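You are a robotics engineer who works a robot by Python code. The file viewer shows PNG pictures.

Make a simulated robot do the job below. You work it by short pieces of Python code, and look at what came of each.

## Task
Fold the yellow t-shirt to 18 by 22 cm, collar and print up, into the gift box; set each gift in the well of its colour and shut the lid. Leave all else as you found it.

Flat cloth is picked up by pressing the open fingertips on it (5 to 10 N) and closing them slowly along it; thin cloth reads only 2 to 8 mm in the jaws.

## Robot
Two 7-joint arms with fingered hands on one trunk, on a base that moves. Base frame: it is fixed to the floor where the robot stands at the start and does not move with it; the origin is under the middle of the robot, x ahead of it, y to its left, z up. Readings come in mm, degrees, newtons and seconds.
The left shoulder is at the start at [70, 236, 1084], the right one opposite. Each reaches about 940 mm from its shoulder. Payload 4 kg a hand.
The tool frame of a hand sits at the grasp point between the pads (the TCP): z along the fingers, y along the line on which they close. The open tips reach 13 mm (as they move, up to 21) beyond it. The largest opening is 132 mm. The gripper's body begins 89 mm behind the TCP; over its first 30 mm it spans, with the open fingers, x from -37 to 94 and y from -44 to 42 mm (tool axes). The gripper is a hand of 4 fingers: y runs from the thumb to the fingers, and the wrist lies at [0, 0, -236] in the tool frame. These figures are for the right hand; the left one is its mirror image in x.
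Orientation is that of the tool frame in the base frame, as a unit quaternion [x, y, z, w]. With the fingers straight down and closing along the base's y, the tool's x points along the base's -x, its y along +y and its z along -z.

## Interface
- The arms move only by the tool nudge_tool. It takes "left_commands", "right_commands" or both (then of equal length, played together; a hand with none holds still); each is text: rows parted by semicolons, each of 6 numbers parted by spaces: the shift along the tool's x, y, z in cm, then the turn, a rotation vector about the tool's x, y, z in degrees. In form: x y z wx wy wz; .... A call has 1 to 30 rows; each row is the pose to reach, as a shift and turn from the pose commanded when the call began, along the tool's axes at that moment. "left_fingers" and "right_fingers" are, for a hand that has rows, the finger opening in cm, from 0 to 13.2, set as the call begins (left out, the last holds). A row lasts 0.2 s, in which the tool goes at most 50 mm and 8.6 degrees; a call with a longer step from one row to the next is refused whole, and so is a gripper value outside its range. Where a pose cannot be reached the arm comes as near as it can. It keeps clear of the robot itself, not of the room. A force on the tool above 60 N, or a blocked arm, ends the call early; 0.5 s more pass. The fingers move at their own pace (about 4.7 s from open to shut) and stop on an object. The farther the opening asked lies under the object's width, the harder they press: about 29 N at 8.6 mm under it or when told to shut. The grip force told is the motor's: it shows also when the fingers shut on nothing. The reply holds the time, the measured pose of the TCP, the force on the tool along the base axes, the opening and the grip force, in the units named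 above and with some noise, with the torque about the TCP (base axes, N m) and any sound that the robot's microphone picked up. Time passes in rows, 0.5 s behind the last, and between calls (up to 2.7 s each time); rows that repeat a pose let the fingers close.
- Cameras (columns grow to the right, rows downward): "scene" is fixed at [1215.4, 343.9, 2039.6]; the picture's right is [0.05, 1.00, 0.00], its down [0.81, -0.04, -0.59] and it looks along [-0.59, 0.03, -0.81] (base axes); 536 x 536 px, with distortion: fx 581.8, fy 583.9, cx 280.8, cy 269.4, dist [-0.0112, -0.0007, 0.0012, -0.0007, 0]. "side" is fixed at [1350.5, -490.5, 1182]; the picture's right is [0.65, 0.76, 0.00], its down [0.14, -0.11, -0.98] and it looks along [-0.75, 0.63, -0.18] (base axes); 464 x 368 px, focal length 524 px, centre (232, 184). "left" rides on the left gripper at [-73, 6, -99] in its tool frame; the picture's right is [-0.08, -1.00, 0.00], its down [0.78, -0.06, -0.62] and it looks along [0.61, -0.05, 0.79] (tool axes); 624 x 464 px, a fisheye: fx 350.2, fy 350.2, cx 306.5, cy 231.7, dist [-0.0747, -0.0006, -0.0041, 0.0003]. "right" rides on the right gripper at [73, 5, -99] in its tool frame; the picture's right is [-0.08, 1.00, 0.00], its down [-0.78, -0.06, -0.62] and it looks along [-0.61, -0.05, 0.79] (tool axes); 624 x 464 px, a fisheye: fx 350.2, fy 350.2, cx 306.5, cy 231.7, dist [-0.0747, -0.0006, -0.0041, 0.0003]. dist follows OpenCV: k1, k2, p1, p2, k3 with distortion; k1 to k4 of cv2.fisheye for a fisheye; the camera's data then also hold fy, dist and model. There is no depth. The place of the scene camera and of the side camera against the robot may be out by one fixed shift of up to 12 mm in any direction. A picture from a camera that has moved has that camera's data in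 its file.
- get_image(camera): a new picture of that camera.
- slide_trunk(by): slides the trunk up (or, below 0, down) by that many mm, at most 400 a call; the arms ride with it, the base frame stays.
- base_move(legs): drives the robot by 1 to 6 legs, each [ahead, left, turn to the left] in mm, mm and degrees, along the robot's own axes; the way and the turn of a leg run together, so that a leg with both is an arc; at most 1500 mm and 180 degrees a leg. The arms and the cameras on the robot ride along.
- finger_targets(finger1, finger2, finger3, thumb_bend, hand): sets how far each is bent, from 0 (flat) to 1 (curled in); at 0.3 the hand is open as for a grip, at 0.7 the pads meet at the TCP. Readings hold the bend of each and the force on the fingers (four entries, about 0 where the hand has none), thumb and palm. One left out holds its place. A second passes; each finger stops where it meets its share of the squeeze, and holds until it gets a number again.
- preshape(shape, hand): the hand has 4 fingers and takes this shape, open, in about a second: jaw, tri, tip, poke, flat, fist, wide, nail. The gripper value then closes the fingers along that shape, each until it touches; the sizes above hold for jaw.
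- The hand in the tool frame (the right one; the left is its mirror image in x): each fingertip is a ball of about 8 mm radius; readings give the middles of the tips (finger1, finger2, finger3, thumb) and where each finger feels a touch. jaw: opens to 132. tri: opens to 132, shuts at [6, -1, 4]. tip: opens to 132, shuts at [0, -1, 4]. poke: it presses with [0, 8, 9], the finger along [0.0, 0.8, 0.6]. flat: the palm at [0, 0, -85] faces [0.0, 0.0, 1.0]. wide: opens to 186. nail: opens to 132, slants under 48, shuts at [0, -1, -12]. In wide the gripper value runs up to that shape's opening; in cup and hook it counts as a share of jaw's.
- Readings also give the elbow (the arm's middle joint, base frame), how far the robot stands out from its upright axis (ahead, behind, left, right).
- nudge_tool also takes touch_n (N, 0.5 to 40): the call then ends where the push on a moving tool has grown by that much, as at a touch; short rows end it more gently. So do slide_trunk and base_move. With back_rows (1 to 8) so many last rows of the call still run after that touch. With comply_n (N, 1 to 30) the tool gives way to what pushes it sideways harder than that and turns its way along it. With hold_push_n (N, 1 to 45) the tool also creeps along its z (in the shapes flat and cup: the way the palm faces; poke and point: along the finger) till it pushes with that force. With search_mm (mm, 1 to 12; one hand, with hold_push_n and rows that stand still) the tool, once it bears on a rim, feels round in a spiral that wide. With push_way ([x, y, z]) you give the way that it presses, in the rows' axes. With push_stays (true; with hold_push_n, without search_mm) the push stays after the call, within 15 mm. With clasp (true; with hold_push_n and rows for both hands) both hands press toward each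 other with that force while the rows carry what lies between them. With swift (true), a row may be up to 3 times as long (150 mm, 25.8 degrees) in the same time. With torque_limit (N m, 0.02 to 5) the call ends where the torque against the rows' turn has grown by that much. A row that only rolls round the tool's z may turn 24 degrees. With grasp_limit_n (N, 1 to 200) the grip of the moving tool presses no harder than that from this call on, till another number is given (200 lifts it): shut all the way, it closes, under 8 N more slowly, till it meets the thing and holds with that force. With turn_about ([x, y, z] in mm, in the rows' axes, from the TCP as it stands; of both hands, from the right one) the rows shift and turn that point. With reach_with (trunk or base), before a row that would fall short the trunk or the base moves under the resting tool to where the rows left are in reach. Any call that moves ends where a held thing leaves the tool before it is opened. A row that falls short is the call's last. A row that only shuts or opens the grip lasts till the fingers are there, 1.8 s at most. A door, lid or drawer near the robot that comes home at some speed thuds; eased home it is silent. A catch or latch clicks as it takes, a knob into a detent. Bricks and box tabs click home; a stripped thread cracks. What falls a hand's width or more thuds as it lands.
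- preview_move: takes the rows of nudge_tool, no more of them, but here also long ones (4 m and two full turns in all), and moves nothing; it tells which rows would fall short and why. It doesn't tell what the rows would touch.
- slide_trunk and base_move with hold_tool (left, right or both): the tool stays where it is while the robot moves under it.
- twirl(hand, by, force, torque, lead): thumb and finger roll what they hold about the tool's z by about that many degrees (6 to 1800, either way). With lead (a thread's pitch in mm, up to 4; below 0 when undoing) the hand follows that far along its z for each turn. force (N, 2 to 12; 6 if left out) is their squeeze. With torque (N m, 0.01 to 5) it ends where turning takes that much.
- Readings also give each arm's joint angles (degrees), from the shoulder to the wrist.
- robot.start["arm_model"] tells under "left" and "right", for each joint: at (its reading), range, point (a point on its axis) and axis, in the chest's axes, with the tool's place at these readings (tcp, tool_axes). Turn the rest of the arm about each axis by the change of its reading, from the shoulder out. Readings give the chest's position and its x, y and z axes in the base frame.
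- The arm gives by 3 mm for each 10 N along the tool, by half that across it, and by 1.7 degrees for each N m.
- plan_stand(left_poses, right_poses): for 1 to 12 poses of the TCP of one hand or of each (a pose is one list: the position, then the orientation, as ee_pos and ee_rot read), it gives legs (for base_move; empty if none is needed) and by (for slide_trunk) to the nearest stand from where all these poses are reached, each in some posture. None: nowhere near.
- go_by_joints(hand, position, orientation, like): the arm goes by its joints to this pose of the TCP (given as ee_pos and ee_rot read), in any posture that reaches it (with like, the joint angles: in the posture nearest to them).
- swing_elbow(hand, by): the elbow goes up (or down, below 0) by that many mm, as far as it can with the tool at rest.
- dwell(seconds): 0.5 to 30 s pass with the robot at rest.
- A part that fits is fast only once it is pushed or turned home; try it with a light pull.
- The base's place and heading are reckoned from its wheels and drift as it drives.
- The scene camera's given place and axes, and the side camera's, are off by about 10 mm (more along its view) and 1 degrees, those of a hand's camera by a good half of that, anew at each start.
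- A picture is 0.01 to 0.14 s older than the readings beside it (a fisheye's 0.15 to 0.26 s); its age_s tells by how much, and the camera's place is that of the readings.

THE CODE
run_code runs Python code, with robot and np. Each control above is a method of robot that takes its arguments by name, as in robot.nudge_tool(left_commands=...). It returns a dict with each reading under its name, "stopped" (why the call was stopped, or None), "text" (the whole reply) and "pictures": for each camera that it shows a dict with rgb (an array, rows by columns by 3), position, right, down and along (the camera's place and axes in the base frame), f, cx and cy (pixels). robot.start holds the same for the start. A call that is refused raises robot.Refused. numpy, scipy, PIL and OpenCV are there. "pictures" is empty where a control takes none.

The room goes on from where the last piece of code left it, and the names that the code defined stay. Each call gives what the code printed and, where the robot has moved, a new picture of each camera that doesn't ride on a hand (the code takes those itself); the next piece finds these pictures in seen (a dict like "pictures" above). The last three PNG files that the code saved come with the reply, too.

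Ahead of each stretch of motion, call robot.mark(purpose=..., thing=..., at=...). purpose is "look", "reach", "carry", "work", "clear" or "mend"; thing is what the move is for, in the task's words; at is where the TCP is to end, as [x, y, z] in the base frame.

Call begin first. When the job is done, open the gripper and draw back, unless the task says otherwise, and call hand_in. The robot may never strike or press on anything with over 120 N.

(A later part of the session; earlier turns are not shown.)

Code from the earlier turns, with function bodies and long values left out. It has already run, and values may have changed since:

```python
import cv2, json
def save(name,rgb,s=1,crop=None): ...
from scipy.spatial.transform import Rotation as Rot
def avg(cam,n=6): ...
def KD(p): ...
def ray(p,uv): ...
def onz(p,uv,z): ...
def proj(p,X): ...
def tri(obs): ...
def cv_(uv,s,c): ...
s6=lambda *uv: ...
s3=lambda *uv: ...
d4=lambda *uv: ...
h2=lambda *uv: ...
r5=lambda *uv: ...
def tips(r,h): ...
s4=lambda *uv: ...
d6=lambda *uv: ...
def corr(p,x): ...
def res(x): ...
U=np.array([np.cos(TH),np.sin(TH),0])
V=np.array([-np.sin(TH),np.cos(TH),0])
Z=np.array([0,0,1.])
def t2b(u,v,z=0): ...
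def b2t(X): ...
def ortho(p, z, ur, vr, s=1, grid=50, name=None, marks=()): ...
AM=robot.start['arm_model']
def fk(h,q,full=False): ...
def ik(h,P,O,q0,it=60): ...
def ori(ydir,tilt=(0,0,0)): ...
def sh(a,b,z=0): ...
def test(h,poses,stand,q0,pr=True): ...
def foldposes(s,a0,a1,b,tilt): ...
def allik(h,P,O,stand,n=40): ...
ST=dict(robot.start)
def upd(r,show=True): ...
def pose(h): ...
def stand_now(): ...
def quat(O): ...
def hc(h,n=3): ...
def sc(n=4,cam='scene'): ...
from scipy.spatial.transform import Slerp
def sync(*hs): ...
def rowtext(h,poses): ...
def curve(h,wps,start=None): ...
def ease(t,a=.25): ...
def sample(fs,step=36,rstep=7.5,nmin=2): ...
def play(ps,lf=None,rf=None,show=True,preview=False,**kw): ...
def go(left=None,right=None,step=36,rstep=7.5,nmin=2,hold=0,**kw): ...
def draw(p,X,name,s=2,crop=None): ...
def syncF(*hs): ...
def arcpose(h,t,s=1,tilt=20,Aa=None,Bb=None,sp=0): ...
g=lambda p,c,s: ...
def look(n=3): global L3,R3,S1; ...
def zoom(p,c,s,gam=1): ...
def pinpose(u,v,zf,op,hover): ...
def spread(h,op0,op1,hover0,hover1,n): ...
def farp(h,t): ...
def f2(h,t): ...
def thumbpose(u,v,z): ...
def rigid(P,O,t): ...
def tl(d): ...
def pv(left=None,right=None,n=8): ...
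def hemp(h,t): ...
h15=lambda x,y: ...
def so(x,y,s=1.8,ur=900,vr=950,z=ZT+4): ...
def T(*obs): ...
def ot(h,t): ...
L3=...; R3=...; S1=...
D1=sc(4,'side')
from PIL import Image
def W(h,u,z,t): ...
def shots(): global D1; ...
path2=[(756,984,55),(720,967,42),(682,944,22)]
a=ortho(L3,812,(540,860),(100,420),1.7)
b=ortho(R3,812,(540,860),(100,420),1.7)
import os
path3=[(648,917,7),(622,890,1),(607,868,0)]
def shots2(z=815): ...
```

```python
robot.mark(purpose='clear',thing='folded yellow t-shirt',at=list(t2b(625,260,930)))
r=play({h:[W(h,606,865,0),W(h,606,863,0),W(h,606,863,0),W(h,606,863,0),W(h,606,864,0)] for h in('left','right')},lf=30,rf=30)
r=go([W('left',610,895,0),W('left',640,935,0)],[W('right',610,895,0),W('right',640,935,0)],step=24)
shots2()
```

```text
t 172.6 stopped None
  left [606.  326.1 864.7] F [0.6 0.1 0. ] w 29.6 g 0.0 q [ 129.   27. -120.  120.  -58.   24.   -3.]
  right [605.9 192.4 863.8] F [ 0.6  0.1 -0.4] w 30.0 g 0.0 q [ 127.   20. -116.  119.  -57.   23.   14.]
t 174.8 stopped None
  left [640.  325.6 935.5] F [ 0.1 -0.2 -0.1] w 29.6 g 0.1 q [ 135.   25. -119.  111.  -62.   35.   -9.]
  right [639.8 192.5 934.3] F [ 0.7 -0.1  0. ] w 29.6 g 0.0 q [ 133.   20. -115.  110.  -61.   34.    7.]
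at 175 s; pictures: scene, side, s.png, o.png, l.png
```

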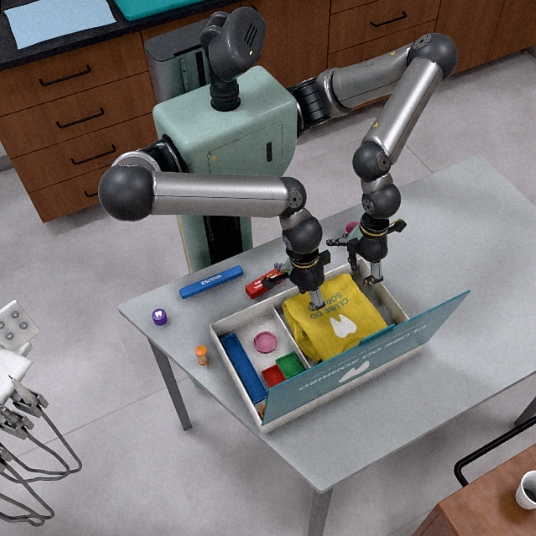

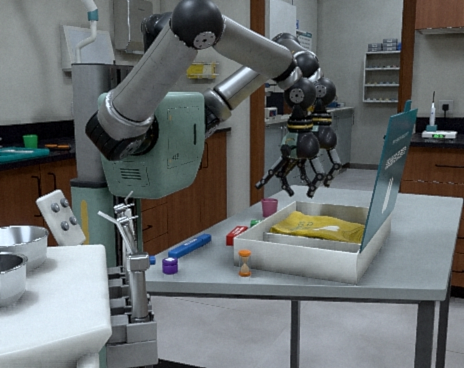

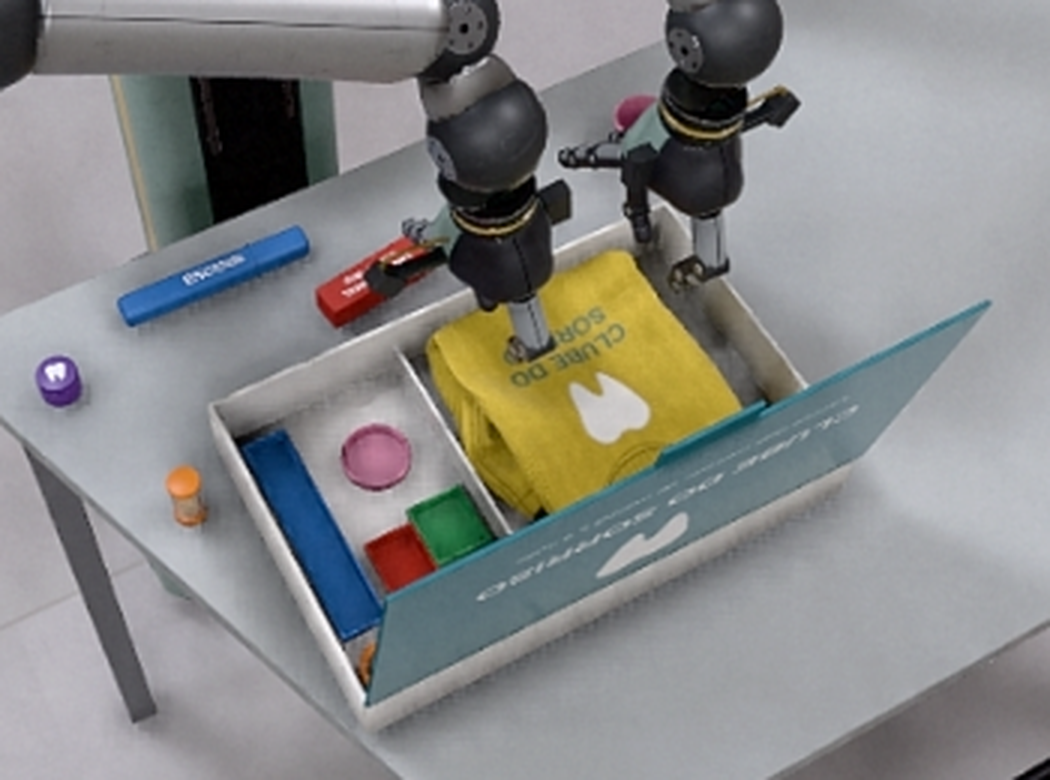

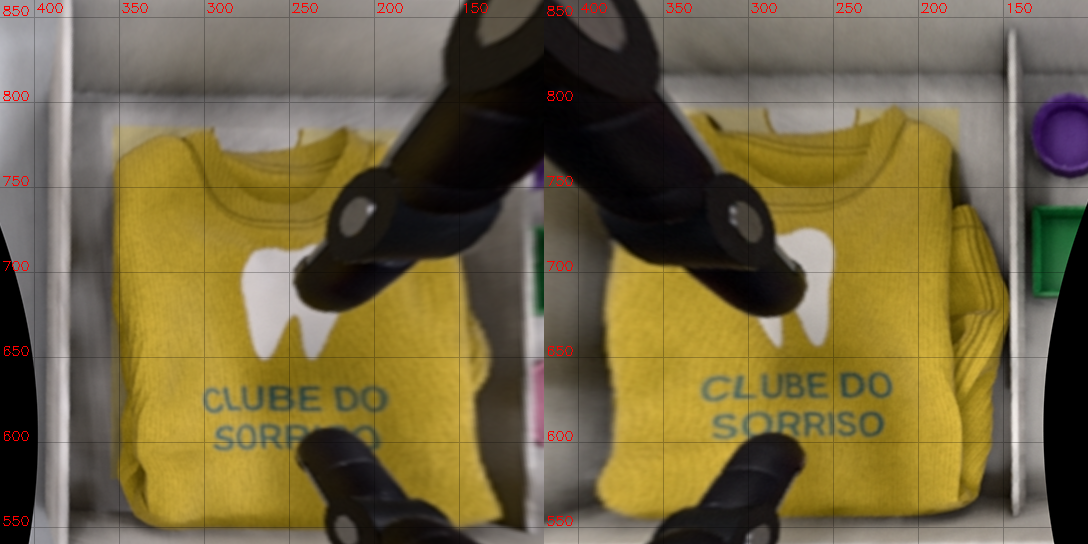

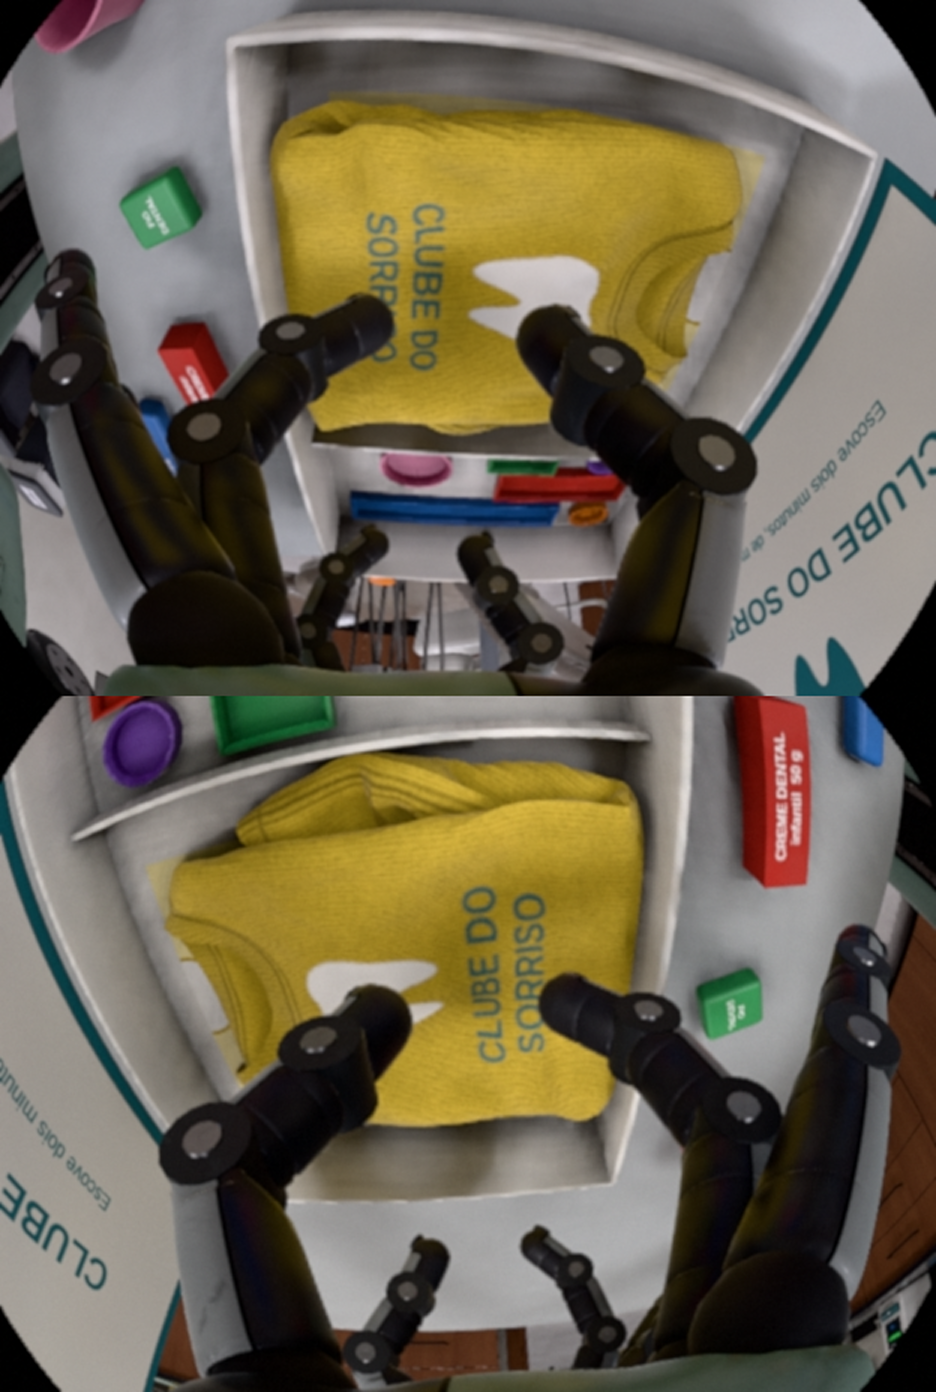

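```python
def gridzoom(p,c,s,name,gam=.8,g=20):
    im=zoom(p,c,s,gam).copy()
    for x in range(int(np.ceil(c[0]/g))*g,c[2],g):
        X=int((x-c[0]+.5)*s); cv2.line(im,(X,0),(X,8),(255,0,0),1); cv2.putText(im,str(x),(X-12,20),0,.4,(255,0,0),1)
    for y in range(int(np.ceil(c[1]/g))*g,c[3],g):
        Y=int((y-c[1]+.5)*s); cv2.line(im,(0,Y),(8,Y),(255,0,0),1); cv2.putText(im,str(y),(10,Y+4),0,.4,(255,0,0),1)
    Image.fromarray(im).save(name); return im
gridzoom(L3,(140,0,600,340),3,'a.png'); gridzoom(R3,(30,0,490,340),3,'b.png'); gridzoom(S1,(260,240,420,380),7,'c.png',g=10)
La,Ra,Sa=L3,R3,S1
```

```text
at 175 s; pictures: a.png, b.png, c.png
```

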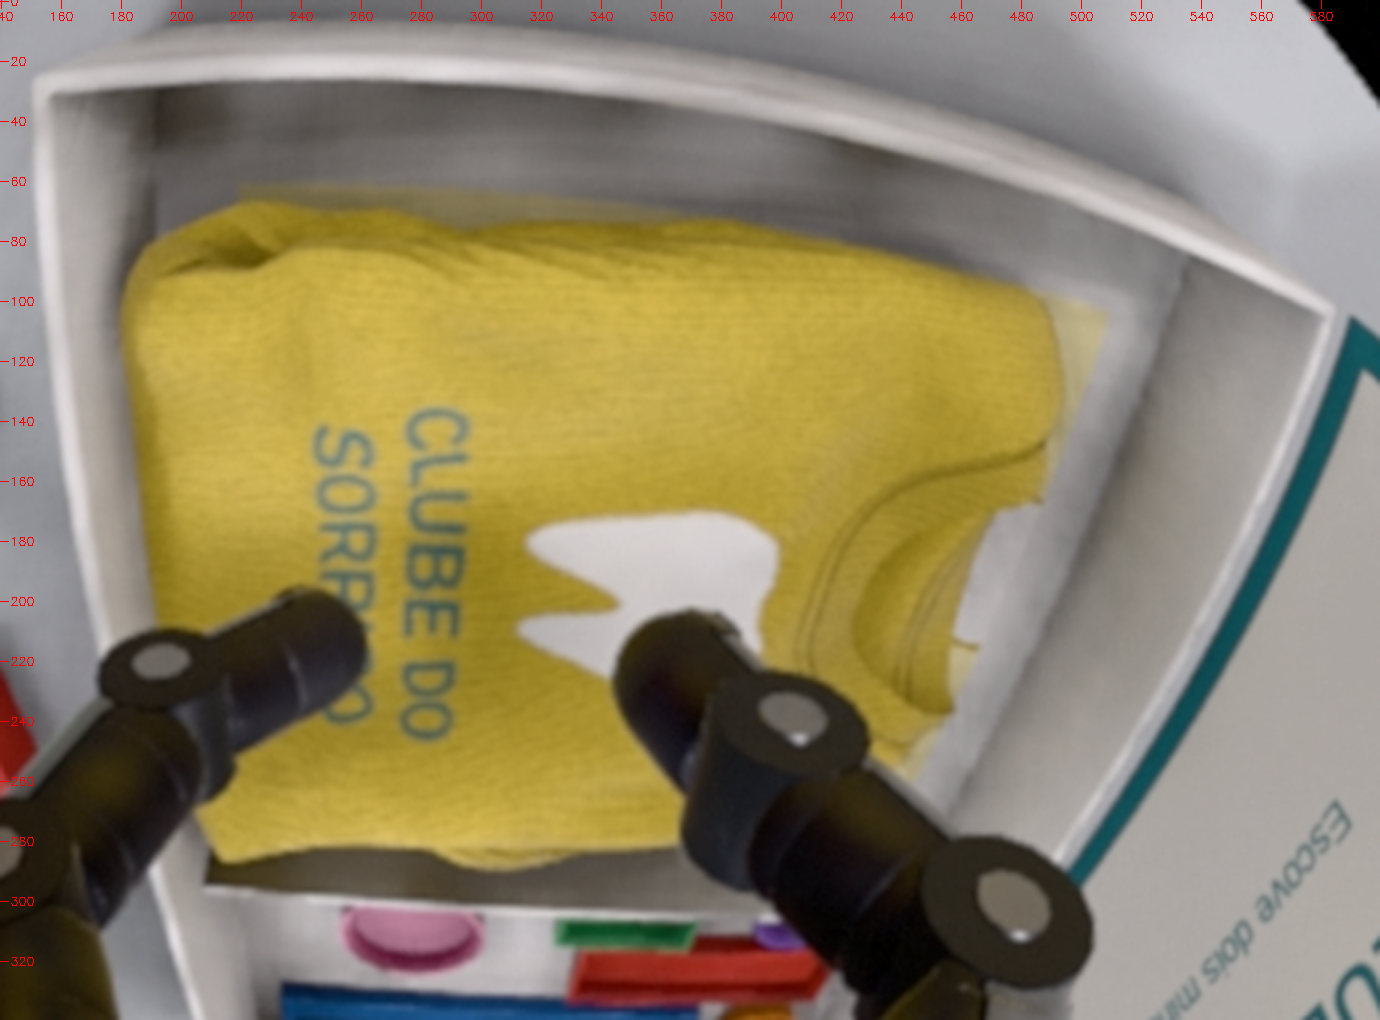

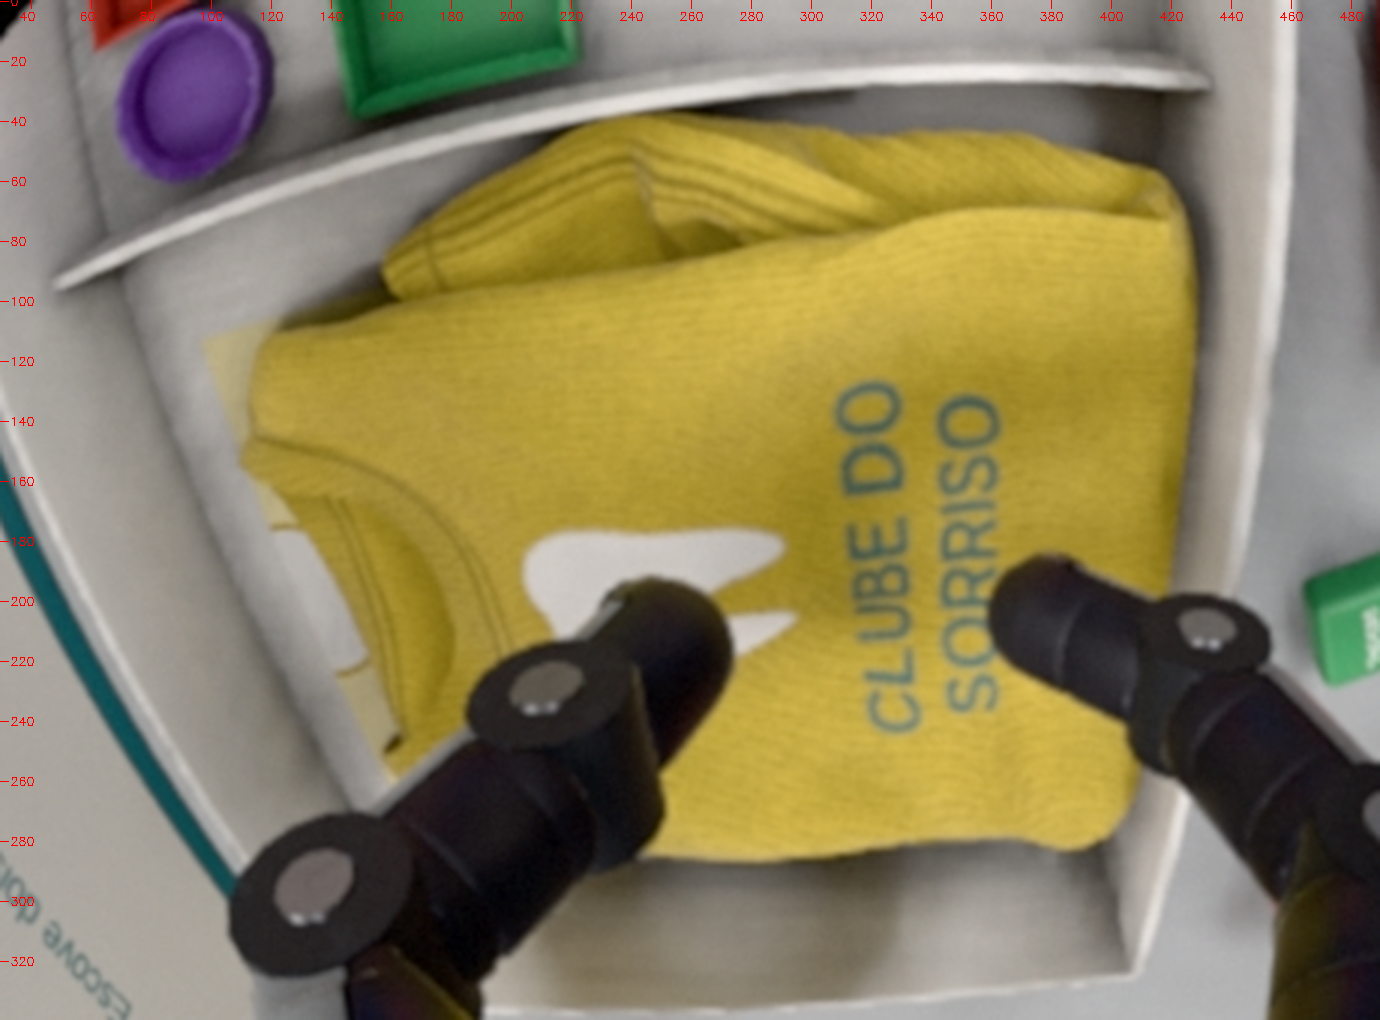

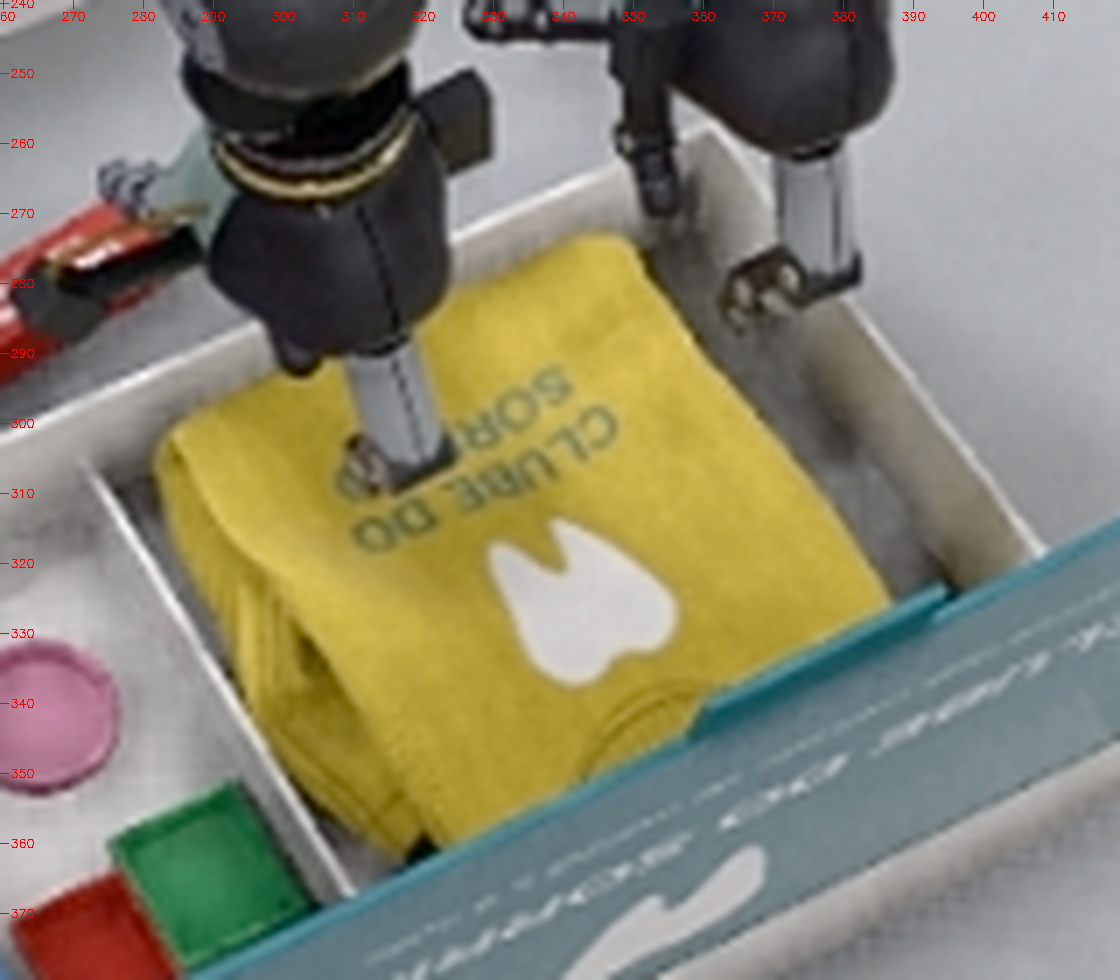

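```python
from scipy.optimize import least_squares
fl=lambda X,Y:(140+(X+.5)/3-.5,(Y+.5)/3-.5); fr=lambda X,Y:(30+(X+.5)/3-.5,(Y+.5)/3-.5); fs_=lambda X,Y:(260+(X+.5)/7-.5,240+(Y+.5)/7-.5)
obs={'nl':{'L':fl(238,185)},'fl':{'L':fl(1110,315)},'fr':{'R':fr(202,340)},
'notchR':{'L':fl(978,647),'R':fr(270,528)},'notchL':{'R':fr(335,675)},
'boxc':{'L':fl(50,93),'R':fr(1138,972),'S':fs_(708,133)},'div':{'L':fl(205,886),'R':fr(1208,82),'S':fs_(85,460)},
'tl':{'L':fl(525,542),'R':fr(797,618),'S':fs_(555,518)},'tr':{'L':fl(516,628),'R':fr(786,547),'S':fs_(492,540)},
'O':{'L':fl(426,722),'R':fr(868,406),'S':fs_(374,538)},'C':{'L':fl(437,430),'R':fr(893,712),'S':fs_(598,425)},
'S':{'L':fl(343,448),'R':fr(970,697),'S':fs_(552,385)},
'colL':{'L':fl(1043,502),'R':fr(385,750)},'colR':{'L':fl(953,712),'R':fr(240,462)},
'nr':{'L':fl(222,862),'R':fr(1172,220),'S':fs_(178,432)},
'flare':{'L':fl(500,868),'R':fr(632,142),'S':fs_(252,705)}}
known={'nl':(583,349,805),'fl':(803,349,805),'fr':(803,169,805)}
def bundle(pics,obs,known,free,zk={}):
    names=[k for k in obs if k not in known and (len(obs[k])>1 or k in zk)]
    X0=[ (tri([(pics[c],uv) for c,uv in obs[k].items()])[0] if len(obs[k])>1 else onz(pics[list(obs[k])[0]],list(obs[k].values())[0],zk[k])) for k in names]
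    def mk(x):
        P=dict(pics)
        for i,c in enumerate(free):
            d=x[6*i:6*i+6]; q=dict(pics[c]); R_=Rot.from_rotvec(np.radians(d[3:])).as_matrix()
            q['position']=np.array(q['position'])+d[:3]
            for a in('right','down','along'): q[a]=R_@np.array(q[a])
            P[c]=q
        return P
    def res(x):
        P=mk(x); Xs=dict(zip(names,x[6*len(free):].reshape(-1,3))); Xs.update({k:t2b(*v) for k,v in known.items()}); o=[]
        for k,X in Xs.items():
            for c,uv in obs[k].items(): o+=list((proj(P[c],[X])[0]-uv)/(0.6 if c=='S' else 1.2))
            if k in zk: o.append((X[2]-zk[k])/1.)
        for i in range(len(free)): o+=list(x[6*i:6*i+3]/5)+list(x[6*i+3:6*i+6]/.7)
        return np.array(o)
    s=least_squares(res,np.r_[np.zeros(6*len(free)),np.ravel(X0)],loss='soft_l1')
    print('rms',np.sqrt(np.mean(s.fun**2)))
    for i,c in enumerate(free): print(c,b2t(s.x[6*i:6*i+3]),s.x[6*i+3:6*i+6])
    for k,X in zip(names,s.x[6*len(free):].reshape(-1,3)): print(k,b2t(X))
    return mk(s.x)
PB=bundle({'L':La,'R':Ra,'S':Sa},obs,known,['L','R'],zk={'notchR':805,'notchL':805})
```

```text
rms 1.2180898833684708
L [ 4.1 -0.4  0.9] [-0.3 -0.8  0.7]
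R [-3.  -6.9 -1.5] [ 0.1 -0.3 -0.9]
notchR [803.3 231.4 804.9]
notchL [804.9 288.1 805. ]
boxc [562.2 384.5 862.5]
div [564.7 133.1 837. ]
tl [655.6 266.8 824.2]
tr [655.4 242.4 827.9]
O [634.2 207.2 827.9]
C [632.9 298.1 827.9]
S [612.2 292.8 829.6]
colL [784.9 300.  828.2]
colR [802.3 206.7 808.4]
nr [575.1 160.4 846.8]
flare [672.7 142.1 827.4]
at 175 s; pictures: none, as the robot has not moved
```

```python
ims=[ortho(PB[c],z,(545,835),(115,395),1.7,grid=25,marks=[(583,349),(803,349),(803,169),(583,169)]) for c,z in(('L',815),('R',815),('S',815))]
ims2=[ortho(PB[c],z,(545,835),(115,395),1.7,grid=25,marks=[(583,349),(803,349),(803,169),(583,169)]) for c,z in(('L',830),('R',830),('S',830))]
Image.fromarray(np.vstack([np.hstack(ims),np.hstack(ims2)])).save('o.png')
Image.fromarray(zoom(D1,(255,185,395,265),8,.8)).save('d.png')
```

```text
at 175 s; pictures: o.png, d.png
```

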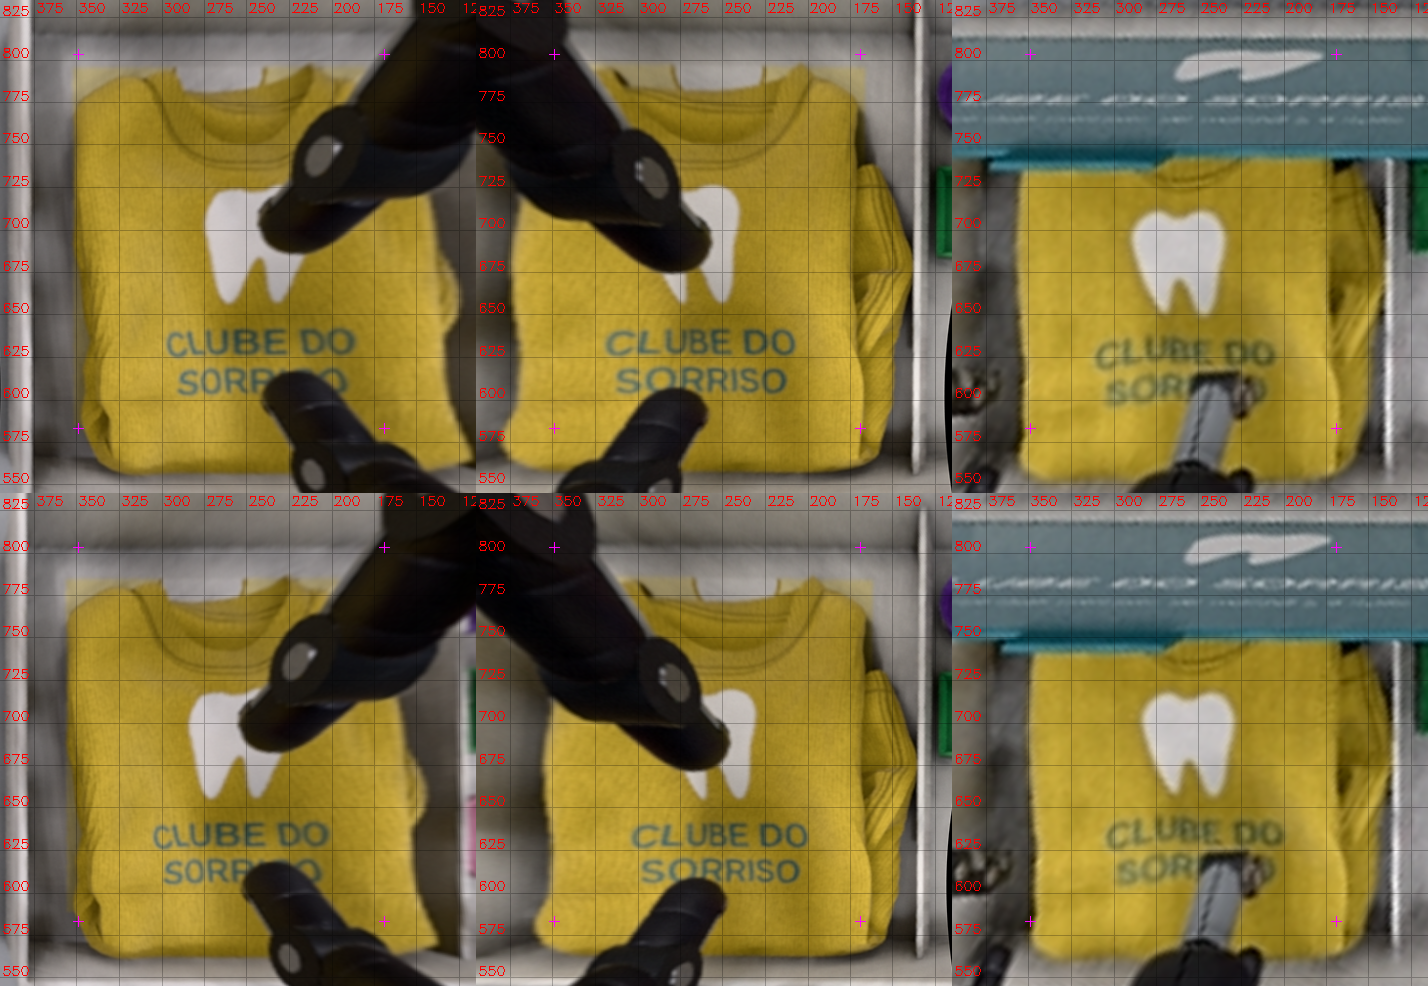

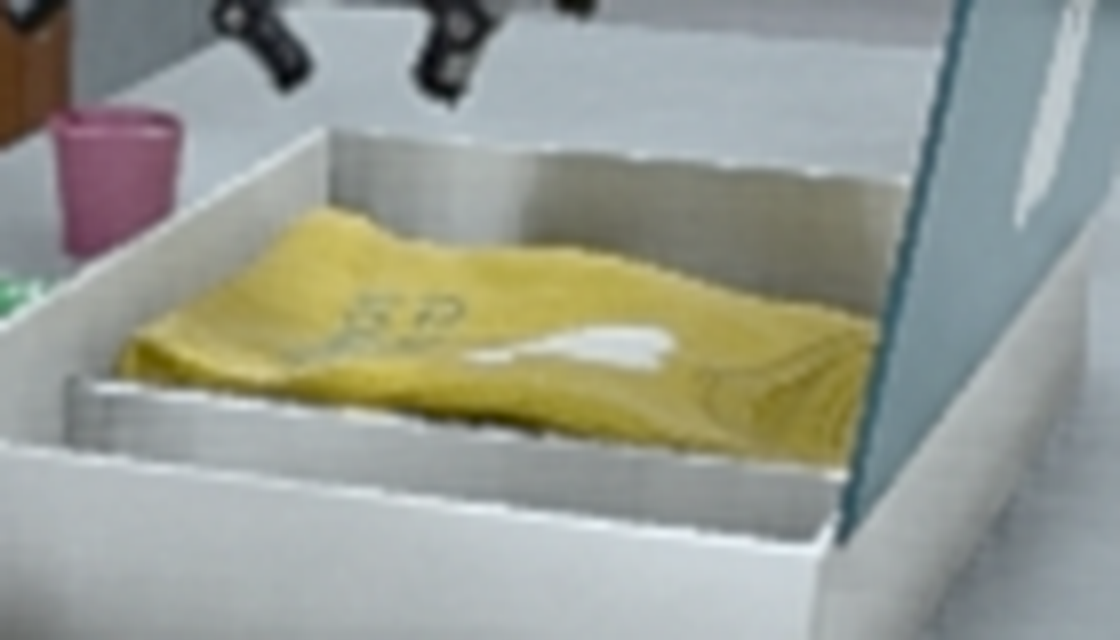

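```python
for h in('left','right'): print(h,ST[h+'_fingertips'],ST[h+'_bend'],ST[h+'_joint angles'])
print([k for k in ST]); print(stand_now())
print([(j['range']) for j in robot.start['arm_model']['right']['joints']] if 'joints' in robot.start['arm_model']['right'] else robot.start['arm_model']['right'])
S9=sc(12)
a=ortho(S9,813,(545,835),(-40,150),3.4,grid=25); b=ortho(PB['L'],813,(545,835),(-40,150),3.4,grid=25)
Image.fromarray(np.hstack([a,b])).save('o.png')
ortho(S9,828,(370,660),(-160,480),2.2,grid=25,name='g.png');
```

```text
left [[-23.4, 102.2, -12.1], [-0.5, 24.5, 5.5], [22.7, 103.0, -12.4], [0.7, -24.8, 3.8]] [0.02, 0.6, 0.01, 0.61] [134.9, 24.9, -119.2, 110.7, -62.3, 35.2, -9.4]
right [[22.4, 101.1, -11.5], [0.2, 23.5, 6.1], [-22.8, 101.9, -11.3], [0.0, -25.7, 4.5]] [0.02, 0.61, 0.01, 0.61] [133.4, 19.9, -115.4, 110.3, -60.9, 34.3, 7.0]
['stopped', 'text', 'time', 'left_ee_pos', 'left_ee_rot', 'left_contact_force', 'left_moment', 'left_width', 'left_grip_force', 'left_shape', 'left_bend', 'left_finger forces', 'left_fingertips', 'left_joint angles', 'left_elbow', 'right_ee_pos', 'right_ee_rot', 'right_contact_force', 'right_moment', 'right_width', 'right_grip_force', 'right_shape', 'right_bend', 'right_finger forces', 'right_fingertips', 'right_joint angles', 'right_elbow', 'trunk travel left (down, up)', 'robot x, y, heading', 'stands out', 'chest position', 'chest axes', 'pictures', 'arm_model', "left joints allow a turn about the tool's z of", "right joints allow a turn about the tool's z of", 'left_mean force', 'right_mean force', 'right_touch', 'stopped in row 7 (right hand)', 'stopped in row 4 (right hand)']
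(np.float64(168.3786355994104), np.float64(192.1423562718043), 5.199999999999999, 1085.5)
{'at': [140.54, 2.3, -113.79, 88.32, -70.48, 51.04, 84.28], 'range': [[-66.0, 170.0], [-23.0, 147.0], [-147.0, 147.0], [2.0, 144.0], [-84.0, 84.0], [-115.0, 115.0], [-172.0, 172.0]], 'point': [[67.4, -164.2, 0.2], [67.4, -237.4, 0.0], [133.4, -241.7, 80.6], [297.8, -223.1, 261.4], [416.5, 30.6, 229.0], [477.4, 24.8, 179.8], [477.6, 25.1, 124.8]], 'axis': [[0.0, -1.0, -0.0017], [0.7736, 0.0011, -0.6337], [0.6332, -0.0415, 0.7729], [-0.6976, 0.402, 0.5931], [0.6231, -0.0682, 0.7791], [0.1003, 0.9949, 0.0069], [0.0032, 0.0066, -1.0]], 'slides': [False, False, False, False, False, False, False], 'tcp': [478.1, 26.3, -56.5], 'tool_axes': [[-1.0, 0.0006, -0.0032], [0.0006, 1.0, 0.0066], [0.0032, 0.0066, -1.0]]}
at 175 s; pictures: o.png, g.png
```

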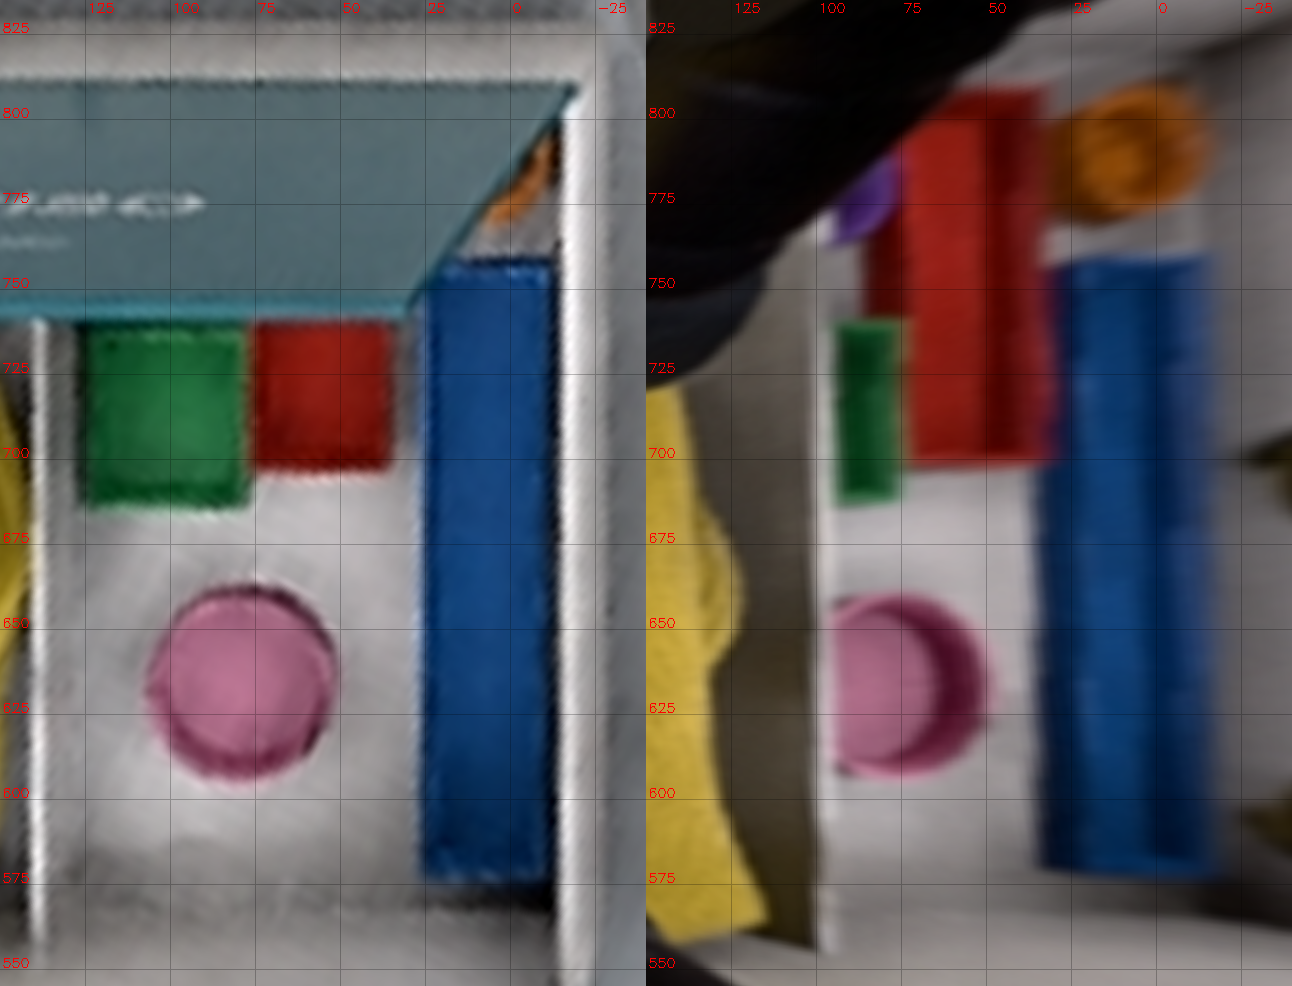

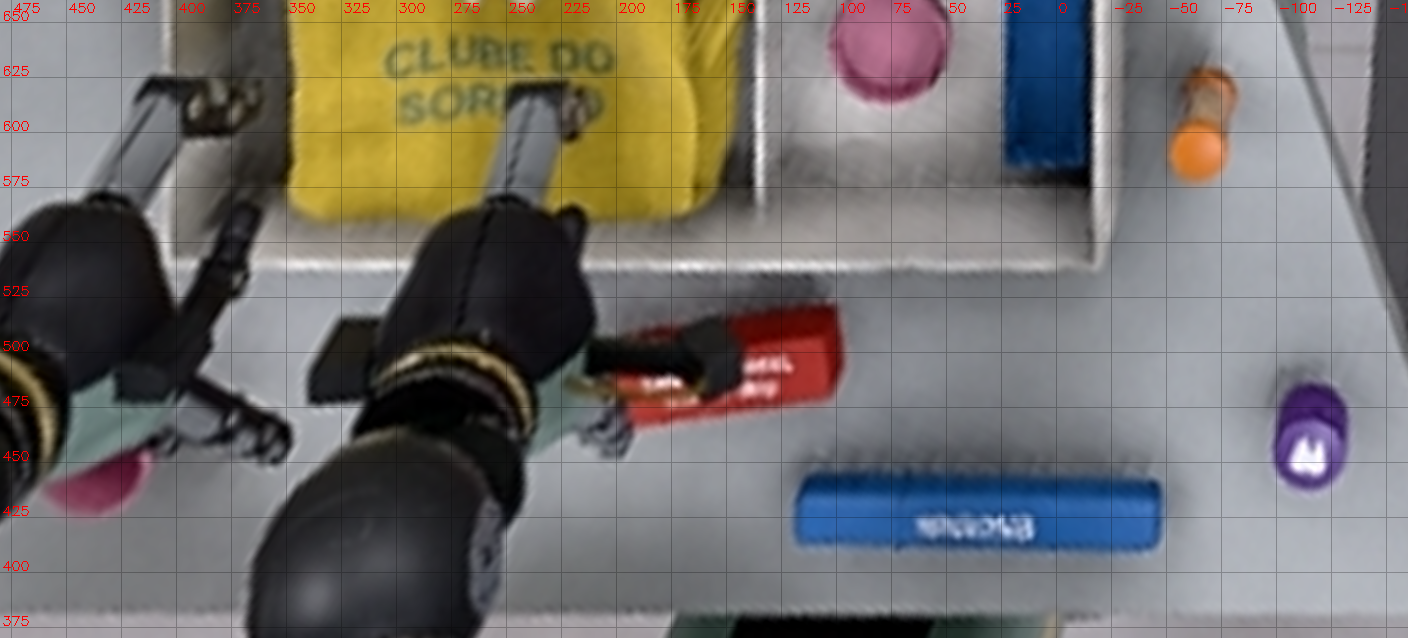

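```python
def yd(a): return np.cos(np.radians(a))*U+np.sin(np.radians(a))*V   # direction of tool y, deg from U toward V
def oy(a,tx=0,ty=0):
    # fingers down, tool y at angle a; tilt tx about tool x, ty about tool y (deg)
    return ori(yd(a))@Rot.from_rotvec(np.radians([tx,ty,0])).as_matrix()
def tl(h,a,b,q0,stand=None,n=6):
    ps=[]
    for (P0,O0),(P1,O1) in zip([a]+b[:-1],b):
        g=Slerp([0,1],Rot.from_matrix([O0,O1]))
        ps+=[(P0+(P1-P0)*(i+1)/n,g((i+1)/n).as_matrix()) for i in range(n)]
    o,q=test(h,ps,stand or stand_now(),q0,pr=False); return o[:,0].max().round(1),o[:,1].min().round(1),q.round()
qL=ST['left_joint angles'];qR=ST['right_joint angles']
print('cup, left')
for a0 in(180,135,90):
  for a1 in(180,135,90,45):
    if abs(a1-a0)<=90: print(a0,a1,tl('left',pose('left'),[(t2b(468,426,930),oy(a0)),(t2b(468,426,848),oy(a0)),(t2b(500,400,940),oy(a0)),(t2b(633,80,940),oy(a1)),(t2b(633,80,850),oy(a1))],qL))
print('floss, left')
for a0,a1 in((200,180),(110,180),(110,90),(200,90)):
    print(a0,a1,tl('left',pose('left'),[(t2b(488,290,930),oy(a0)),(t2b(488,290,820),oy(a0)),(t2b(500,290,920),oy(a0)),(t2b(712,103,920),oy(a1)),(t2b(712,103,822),oy(a1))],qL))
print('right')
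for nm,p,z in(('tuck',(690,226),818),('floss',(488,290),820),('red',(480,150),825),('blue',(412,40),820),('purple',(455,-114),825),('orange',(604,-66),850),('wG',(712,103),822),('wR',(750,55),828),('wB',(665,7),825),('wP',(785,108),830),('wO',(787,5),850),('cup',(468,426),848)):
    print(nm,[(a,)+tl('right',pose('right'),[(t2b(*p,940),oy((a+180)/2)),(t2b(*p,930),oy(a)),(t2b(*p,z),oy(a))],qR)[:2] for a in(0,90,180,270,359)])
```

```text
cup, left
180 180 (np.float64(22.5), np.float64(1.0), array([ 120.,  -14., -112.,   83.,  -63.,   32.,    5.]))
180 135 (np.float64(22.5), np.float64(1.0), array([ 121.,  -15., -113.,   84.,  -62.,   33.,  -39.]))
180 90 (np.float64(22.5), np.float64(1.0), array([ 123.,  -15., -114.,   84.,  -59.,   34.,  -83.]))
135 180 (np.float64(22.5), np.float64(1.0), array([ 120.,  -14., -111.,   83.,  -64.,   32.,    4.]))
135 135 (np.float64(22.5), np.float64(1.0), array([ 120.,  -14., -112.,   83.,  -63.,   32.,  -40.]))
135 90 (np.float64(22.5), np.float64(1.0), array([ 121.,  -15., -113.,   84.,  -62.,   33.,  -84.]))
135 45 (np.float64(22.5), np.float64(1.0), array([ 123.,  -15., -114.,   84.,  -59.,   34., -128.]))
90 180 (np.float64(22.5), np.float64(1.0), array([ 119.,  -14., -111.,   83.,  -65.,   32.,    4.]))
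90 135 (np.float64(22.5), np.float64(1.0), array([ 120.,  -14., -111.,   83.,  -64.,   32.,  -41.]))
90 90 (np.float64(22.5), np.float64(1.0), array([ 120.,  -14., -112.,   83.,  -63.,   32.,  -85.]))
90 45 (np.float64(22.5), np.float64(1.0), array([ 121.,  -15., -113.,   84.,  -62.,   33., -130.]))
floss, left
200 180 (np.float64(0.0), np.float64(5.0), array([ 116.,  -18., -123.,   68.,  -60.,   38.,   -6.]))
110 180 (np.float64(0.0), np.float64(5.1), array([ 114.,  -17., -120.,   67.,  -63.,   36.,   -9.]))
110 90 (np.float64(0.0), np.float64(4.5), array([ 118.,  -19., -126.,   70.,  -54.,   40.,  -92.]))
200 90 (np.float64(0.0), np.float64(4.0), array([ 120.,  -19., -128.,   71.,  -51.,   41.,  -90.]))
right
tuck [(0, np.float64(6.6), np.float64(1.0)), (90, np.float64(0.0), np.float64(15.9)), (180, np.float64(0.0), np.float64(20.5)), (270, np.float64(0.0), np.float64(15.9)), (359, np.float64(0.0), np.float64(6.4))]
floss [(0, np.float64(106.0), np.float64(1.0)), (90, np.float64(0.0), np.float64(17.6)), (180, np.float64(0.0), np.float64(19.0)), (270, np.float64(0.0), np.float64(16.3)), (359, np.float64(0.0), np.float64(12.8))]
red [(0, np.float64(101.7), np.float64(1.0)), (90, np.float64(0.0), np.float64(2.8)), (180, np.float64(0.0), np.float64(2.7)), (270, np.float64(0.0), np.float64(2.6)), (359, np.float64(0.0), np.float64(2.5))]
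blue [(0, np.float64(102.5), np.float64(1.0)), (90, np.float64(83.3), np.float64(1.0)), (180, np.float64(83.3), np.float64(1.0)), (270, np.float64(83.4), np.float64(1.0)), (359, np.float64(83.4), np.float64(1.0))]
purple [(0, np.float64(59.2), np.float64(1.0)), (90, np.float64(59.1), np.float64(1.0)), (180, np.float64(59.2), np.float64(1.0)), (270, np.float64(59.3), np.float64(1.0)), (359, np.float64(105.5), np.float64(1.0))]
orange [(0, np.float64(0.0), np.float64(7.8)), (90, np.float64(0.0), np.float64(8.1)), (180, np.float64(0.0), np.float64(8.3)), (270, np.float64(0.0), np.float64(8.5)), (359, np.float64(61.3), np.float64(1.0))]
wG [(0, np.float64(0.0), np.float64(3.6)), (90, np.float64(0.0), np.float64(16.2)), (180, np.float64(0.0), np.float64(18.5)), (270, np.float64(0.0), np.float64(14.9)), (359, np.float64(23.9), np.float64(1.0))]
wR [(0, np.float64(0.0), np.float64(12.0)), (90, np.float64(0.0), np.float64(14.8)), (180, np.float64(0.0), np.float64(15.0)), (270, np.float64(0.0), np.float64(12.7)), (359, np.float64(58.9), np.float64(1.0))]
wB [(0, np.float64(0.0), np.float64(5.4)), (90, np.float64(0.0), np.float64(14.1)), (180, np.float64(0.0), np.float64(15.5)), (270, np.float64(0.0), np.float64(14.0)), (359, np.float64(47.5), np.float64(1.0))]
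wP [(0, np.float64(0.0), np.float64(12.3)), (90, np.float64(0.0), np.float64(14.5)), (180, np.float64(0.0), np.float64(14.6)), (270, np.float64(0.0), np.float64(11.8)), (359, np.float64(53.9), np.float64(1.0))]
wO [(0, np.float64(0.0), np.float64(10.9)), (90, np.float64(0.0), np.float64(12.2)), (180, np.float64(0.0), np.float64(11.3)), (270, np.float64(0.0), np.float64(9.9)), (359, np.float64(93.5), np.float64(1.0))]
cup [(0, np.float64(92.4), np.float64(1.0)), (90, np.float64(3.3), np.float64(1.0)), (180, np.float64(3.4), np.float64(1.0)), (270, np.float64(3.4), np.float64(1.0)), (359, np.float64(3.3), np.float64(1.0))]
at 175 s; pictures: none, as the robot has not moved
```

```python
print(ST['trunk travel left (down, up)'],ST['stands out'])
def lean(O,deg,toward):  # lean the wrist toward the table direction 'toward' (deg)
    return Rot.from_rotvec(np.cross(Z,yd(toward))*np.radians(deg)).as_matrix()@O
RP=[(t2b(412,40,900),oy(270)),(t2b(412,40,810),oy(270)),(t2b(667,8,900),oy(180)),(t2b(667,8,815),oy(180)),
    (t2b(455,-114,900),lean(oy(140),25,230)),(t2b(455,-114,828),lean(oy(140),25,230)),(t2b(789,108,900),lean(oy(140),32,230)),(t2b(789,108,835),lean(oy(140),32,230)),
    (t2b(480,150,900),lean(oy(187),15,97)),(t2b(480,150,828),lean(oy(187),15,97)),(t2b(752,55,900),lean(oy(270),15,180)),(t2b(752,55,830),lean(oy(270),15,180)),
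    (t2b(604,-66,920),oy(135)),(t2b(604,-66,852),oy(135)),(t2b(789,7,920),lean(oy(135),10,135)),(t2b(789,7,855),lean(oy(135),10,135))]
LP=[(t2b(488,290,900),oy(200)),(t2b(488,290,820),oy(200)),(t2b(712,100,900),oy(180)),(t2b(712,100,824),oy(180)),(t2b(468,426,920),oy(180)),(t2b(468,426,848),oy(180)),(t2b(633,80,930),oy(180)),(t2b(633,80,850),oy(180))]
import itertools
res=[]
for u,v,hd,zc in itertools.product((168,130,95),(192,150,115),(5,-8),(1085,1200,1300)):
    if u>100 and v<150: continue
    a,_=test('right',RP,(u,v,hd,zc),qR,pr=False); b,_=test('left',LP,(u,v,hd,zc),qL,pr=False)
    res.append((min(a[:,1].min(),b[:,1].min()),max(a[:,0].max(),b[:,0].max()),u,v,hd,zc,a[:,1].min(),b[:,1].min()))
for r_ in sorted(res,key=lambda x:(x[1]>1,-x[0]))[:16]: print(np.round(r_,1))
```

```text
[-565.0, 375.0] [550.0, 290.0, 430.0, 400.0]
[   6.1    0.3   95.   192.    -8.  1300.     7.7    6.1]
[   1.4    0.3   95.   115.     5.  1300.     1.4    2.1]
[   1.3    0.2  130.   150.    -8.  1300.     3.3    1.3]
[   1.     0.2   95.   150.    -8.  1200.     2.1    1. ]
[   1.     0.9   95.   150.    -8.  1300.     1.     7.3]
[   1.    79.6  168.   192.     5.  1085.     1.     1. ]
[   1.    73.9  168.   192.     5.  1200.     1.     1. ]
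[   1.    36.6  168.   192.     5.  1300.     1.     1.3]
[   1.    62.2  168.   192.    -8.  1085.     1.     1. ]
[   1.    58.4  168.   192.    -8.  1200.     1.     1. ]
[   1.    28.7  168.   192.    -8.  1300.     1.     1. ]
[   1.    83.5  168.   150.     5.  1085.     1.     1. ]
[   1.    69.5  168.   150.     5.  1200.     1.     1. ]
[   1.   362.5  168.   150.     5.  1300.     1.     2.8]
[   1.    57.2  168.   150.    -8.  1085.     1.     1. ]
[   1.    52.8  168.   150.    -8.  1200.     1.     1. ]
at 175 s; pictures: none, as the robot has not moved
```

```python
def per(h,poses,stand,q0):
    out=[]
    for P,O in poses:
        o,q=test(h,[(P,O)]*2,stand,q0,pr=False); lo,hi=np.array(AM[h]['range']).T
        m=np.minimum(q-lo,hi-q); out.append('%d:%d%s'%(np.argmin(m)+1,m.min(),'!%d'%o[-1,0] if o[-1,0]>1 else ''))
    return ' '.join(out)
for st in[(130,170,5,1085),(100,170,5,1085),(100,170,5,1200),(100,170,5,1300),(70,170,5,1085),(70,150,5,1200),(40,150,5,1200),(100,150,5,1400),(100,170,5,950),(70,150,0,1000)]:
    print(st); print('  R',per('right',RP,st,qR)); print('  L',per('left',LP,st,qL))
```

```text
(130, 170, 5, 1085)
  R 4:1!44 4:1!45 3:16 3:15 4:1!50 4:1!48 3:28 3:25 5:18 4:19 3:11 3:10 5:11 5:14 3:13 3:14
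  L 4:11 4:10 2:3 2:4 4:4 4:2 2:9 2:9
(100, 170, 5, 1085)
  R 4:1!24 4:1!25 3:15 3:14 4:1!31 4:1!29 3:27 3:25 5:17 5:19 3:10 3:10 5:11 5:14 3:11 3:13
  L 4:16 4:16 2:1!6 2:1!3 4:10 4:8 2:6 2:6
(100, 170, 5, 1200)
  R 4:1!21 4:2 3:14 3:13 4:1!21 4:1 3:24 3:22 5:20 2:18 3:10 3:9 3:15 3:14 3:14 3:14
  L 4:17 3:20 2:1!4 2:1!7 4:8 4:12 2:6 2:5
(100, 170, 5, 1300)
  R 4:3 3:10 3:13 3:12 4:4 3:11 3:21 3:20 2:17 3:15 3:9 3:9 3:14 3:13 3:14 3:14
  L 3:19 3:16 2:1!10 2:1!21 3:13 3:12 2:4 2:2
(70, 170, 5, 1085)
  R 4:1!3 4:1!4 3:14 3:13 4:1!11 4:1!10 3:27 3:25 5:17 5:19 3:9 3:9 5:12 3:14 3:9 3:12
  L 5:19 4:22 2:1!19 2:1!18 5:15 4:14 2:2 2:3
(70, 150, 5, 1200)
  R 4:1 4:7 3:14 3:13 4:1!10 4:4 3:25 3:23 2:19 2:16 3:9 3:9 3:16 3:15 3:13 3:14
  L 4:21 3:19 2:1!9 2:1!13 3:14 3:13 2:6 2:5
(40, 150, 5, 1200)
  R 4:6 4:12 3:13 3:12 4:3 4:8 3:25 3:23 2:19 2:16 3:9 3:9 3:15 3:15 3:10 3:11
  L 3:22 3:18 2:1!22 2:1!27 3:14 3:13 2:2 2:2
(100, 150, 5, 1400)
  R 3:10 3:9 3:12 3:12 3:11 3:12 3:20 3:20 2:12 3:12 3:9 3:9 3:14 3:13 3:14 3:13
  L 3:15 3:13 2:1!16 2:1!34 3:11 3:11 2:5 2:1
(100, 170, 5, 950)
  R 4:6 4:1!14 3:10 3:14 1:1!56 1:1!48 5:29 3:29 5:13 5:15 3:9 3:10 5:5 5:9 3:1 3:7
  L 5:15 5:18 2:1!12 2:1!9 1:6 5:11 2:1 2:4
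(70, 150, 0, 1000)
  R 4:10 4:5 3:13 3:15 4:3 4:1!5 3:31 3:30 5:15 5:17 3:9 3:9 5:11 5:14 3:1!8 3:3
  L 5:15 4:17 3:1!3 2:4 5:5 5:9 2:9 2:13
at 175 s; pictures: none, as the robot has not moved
```

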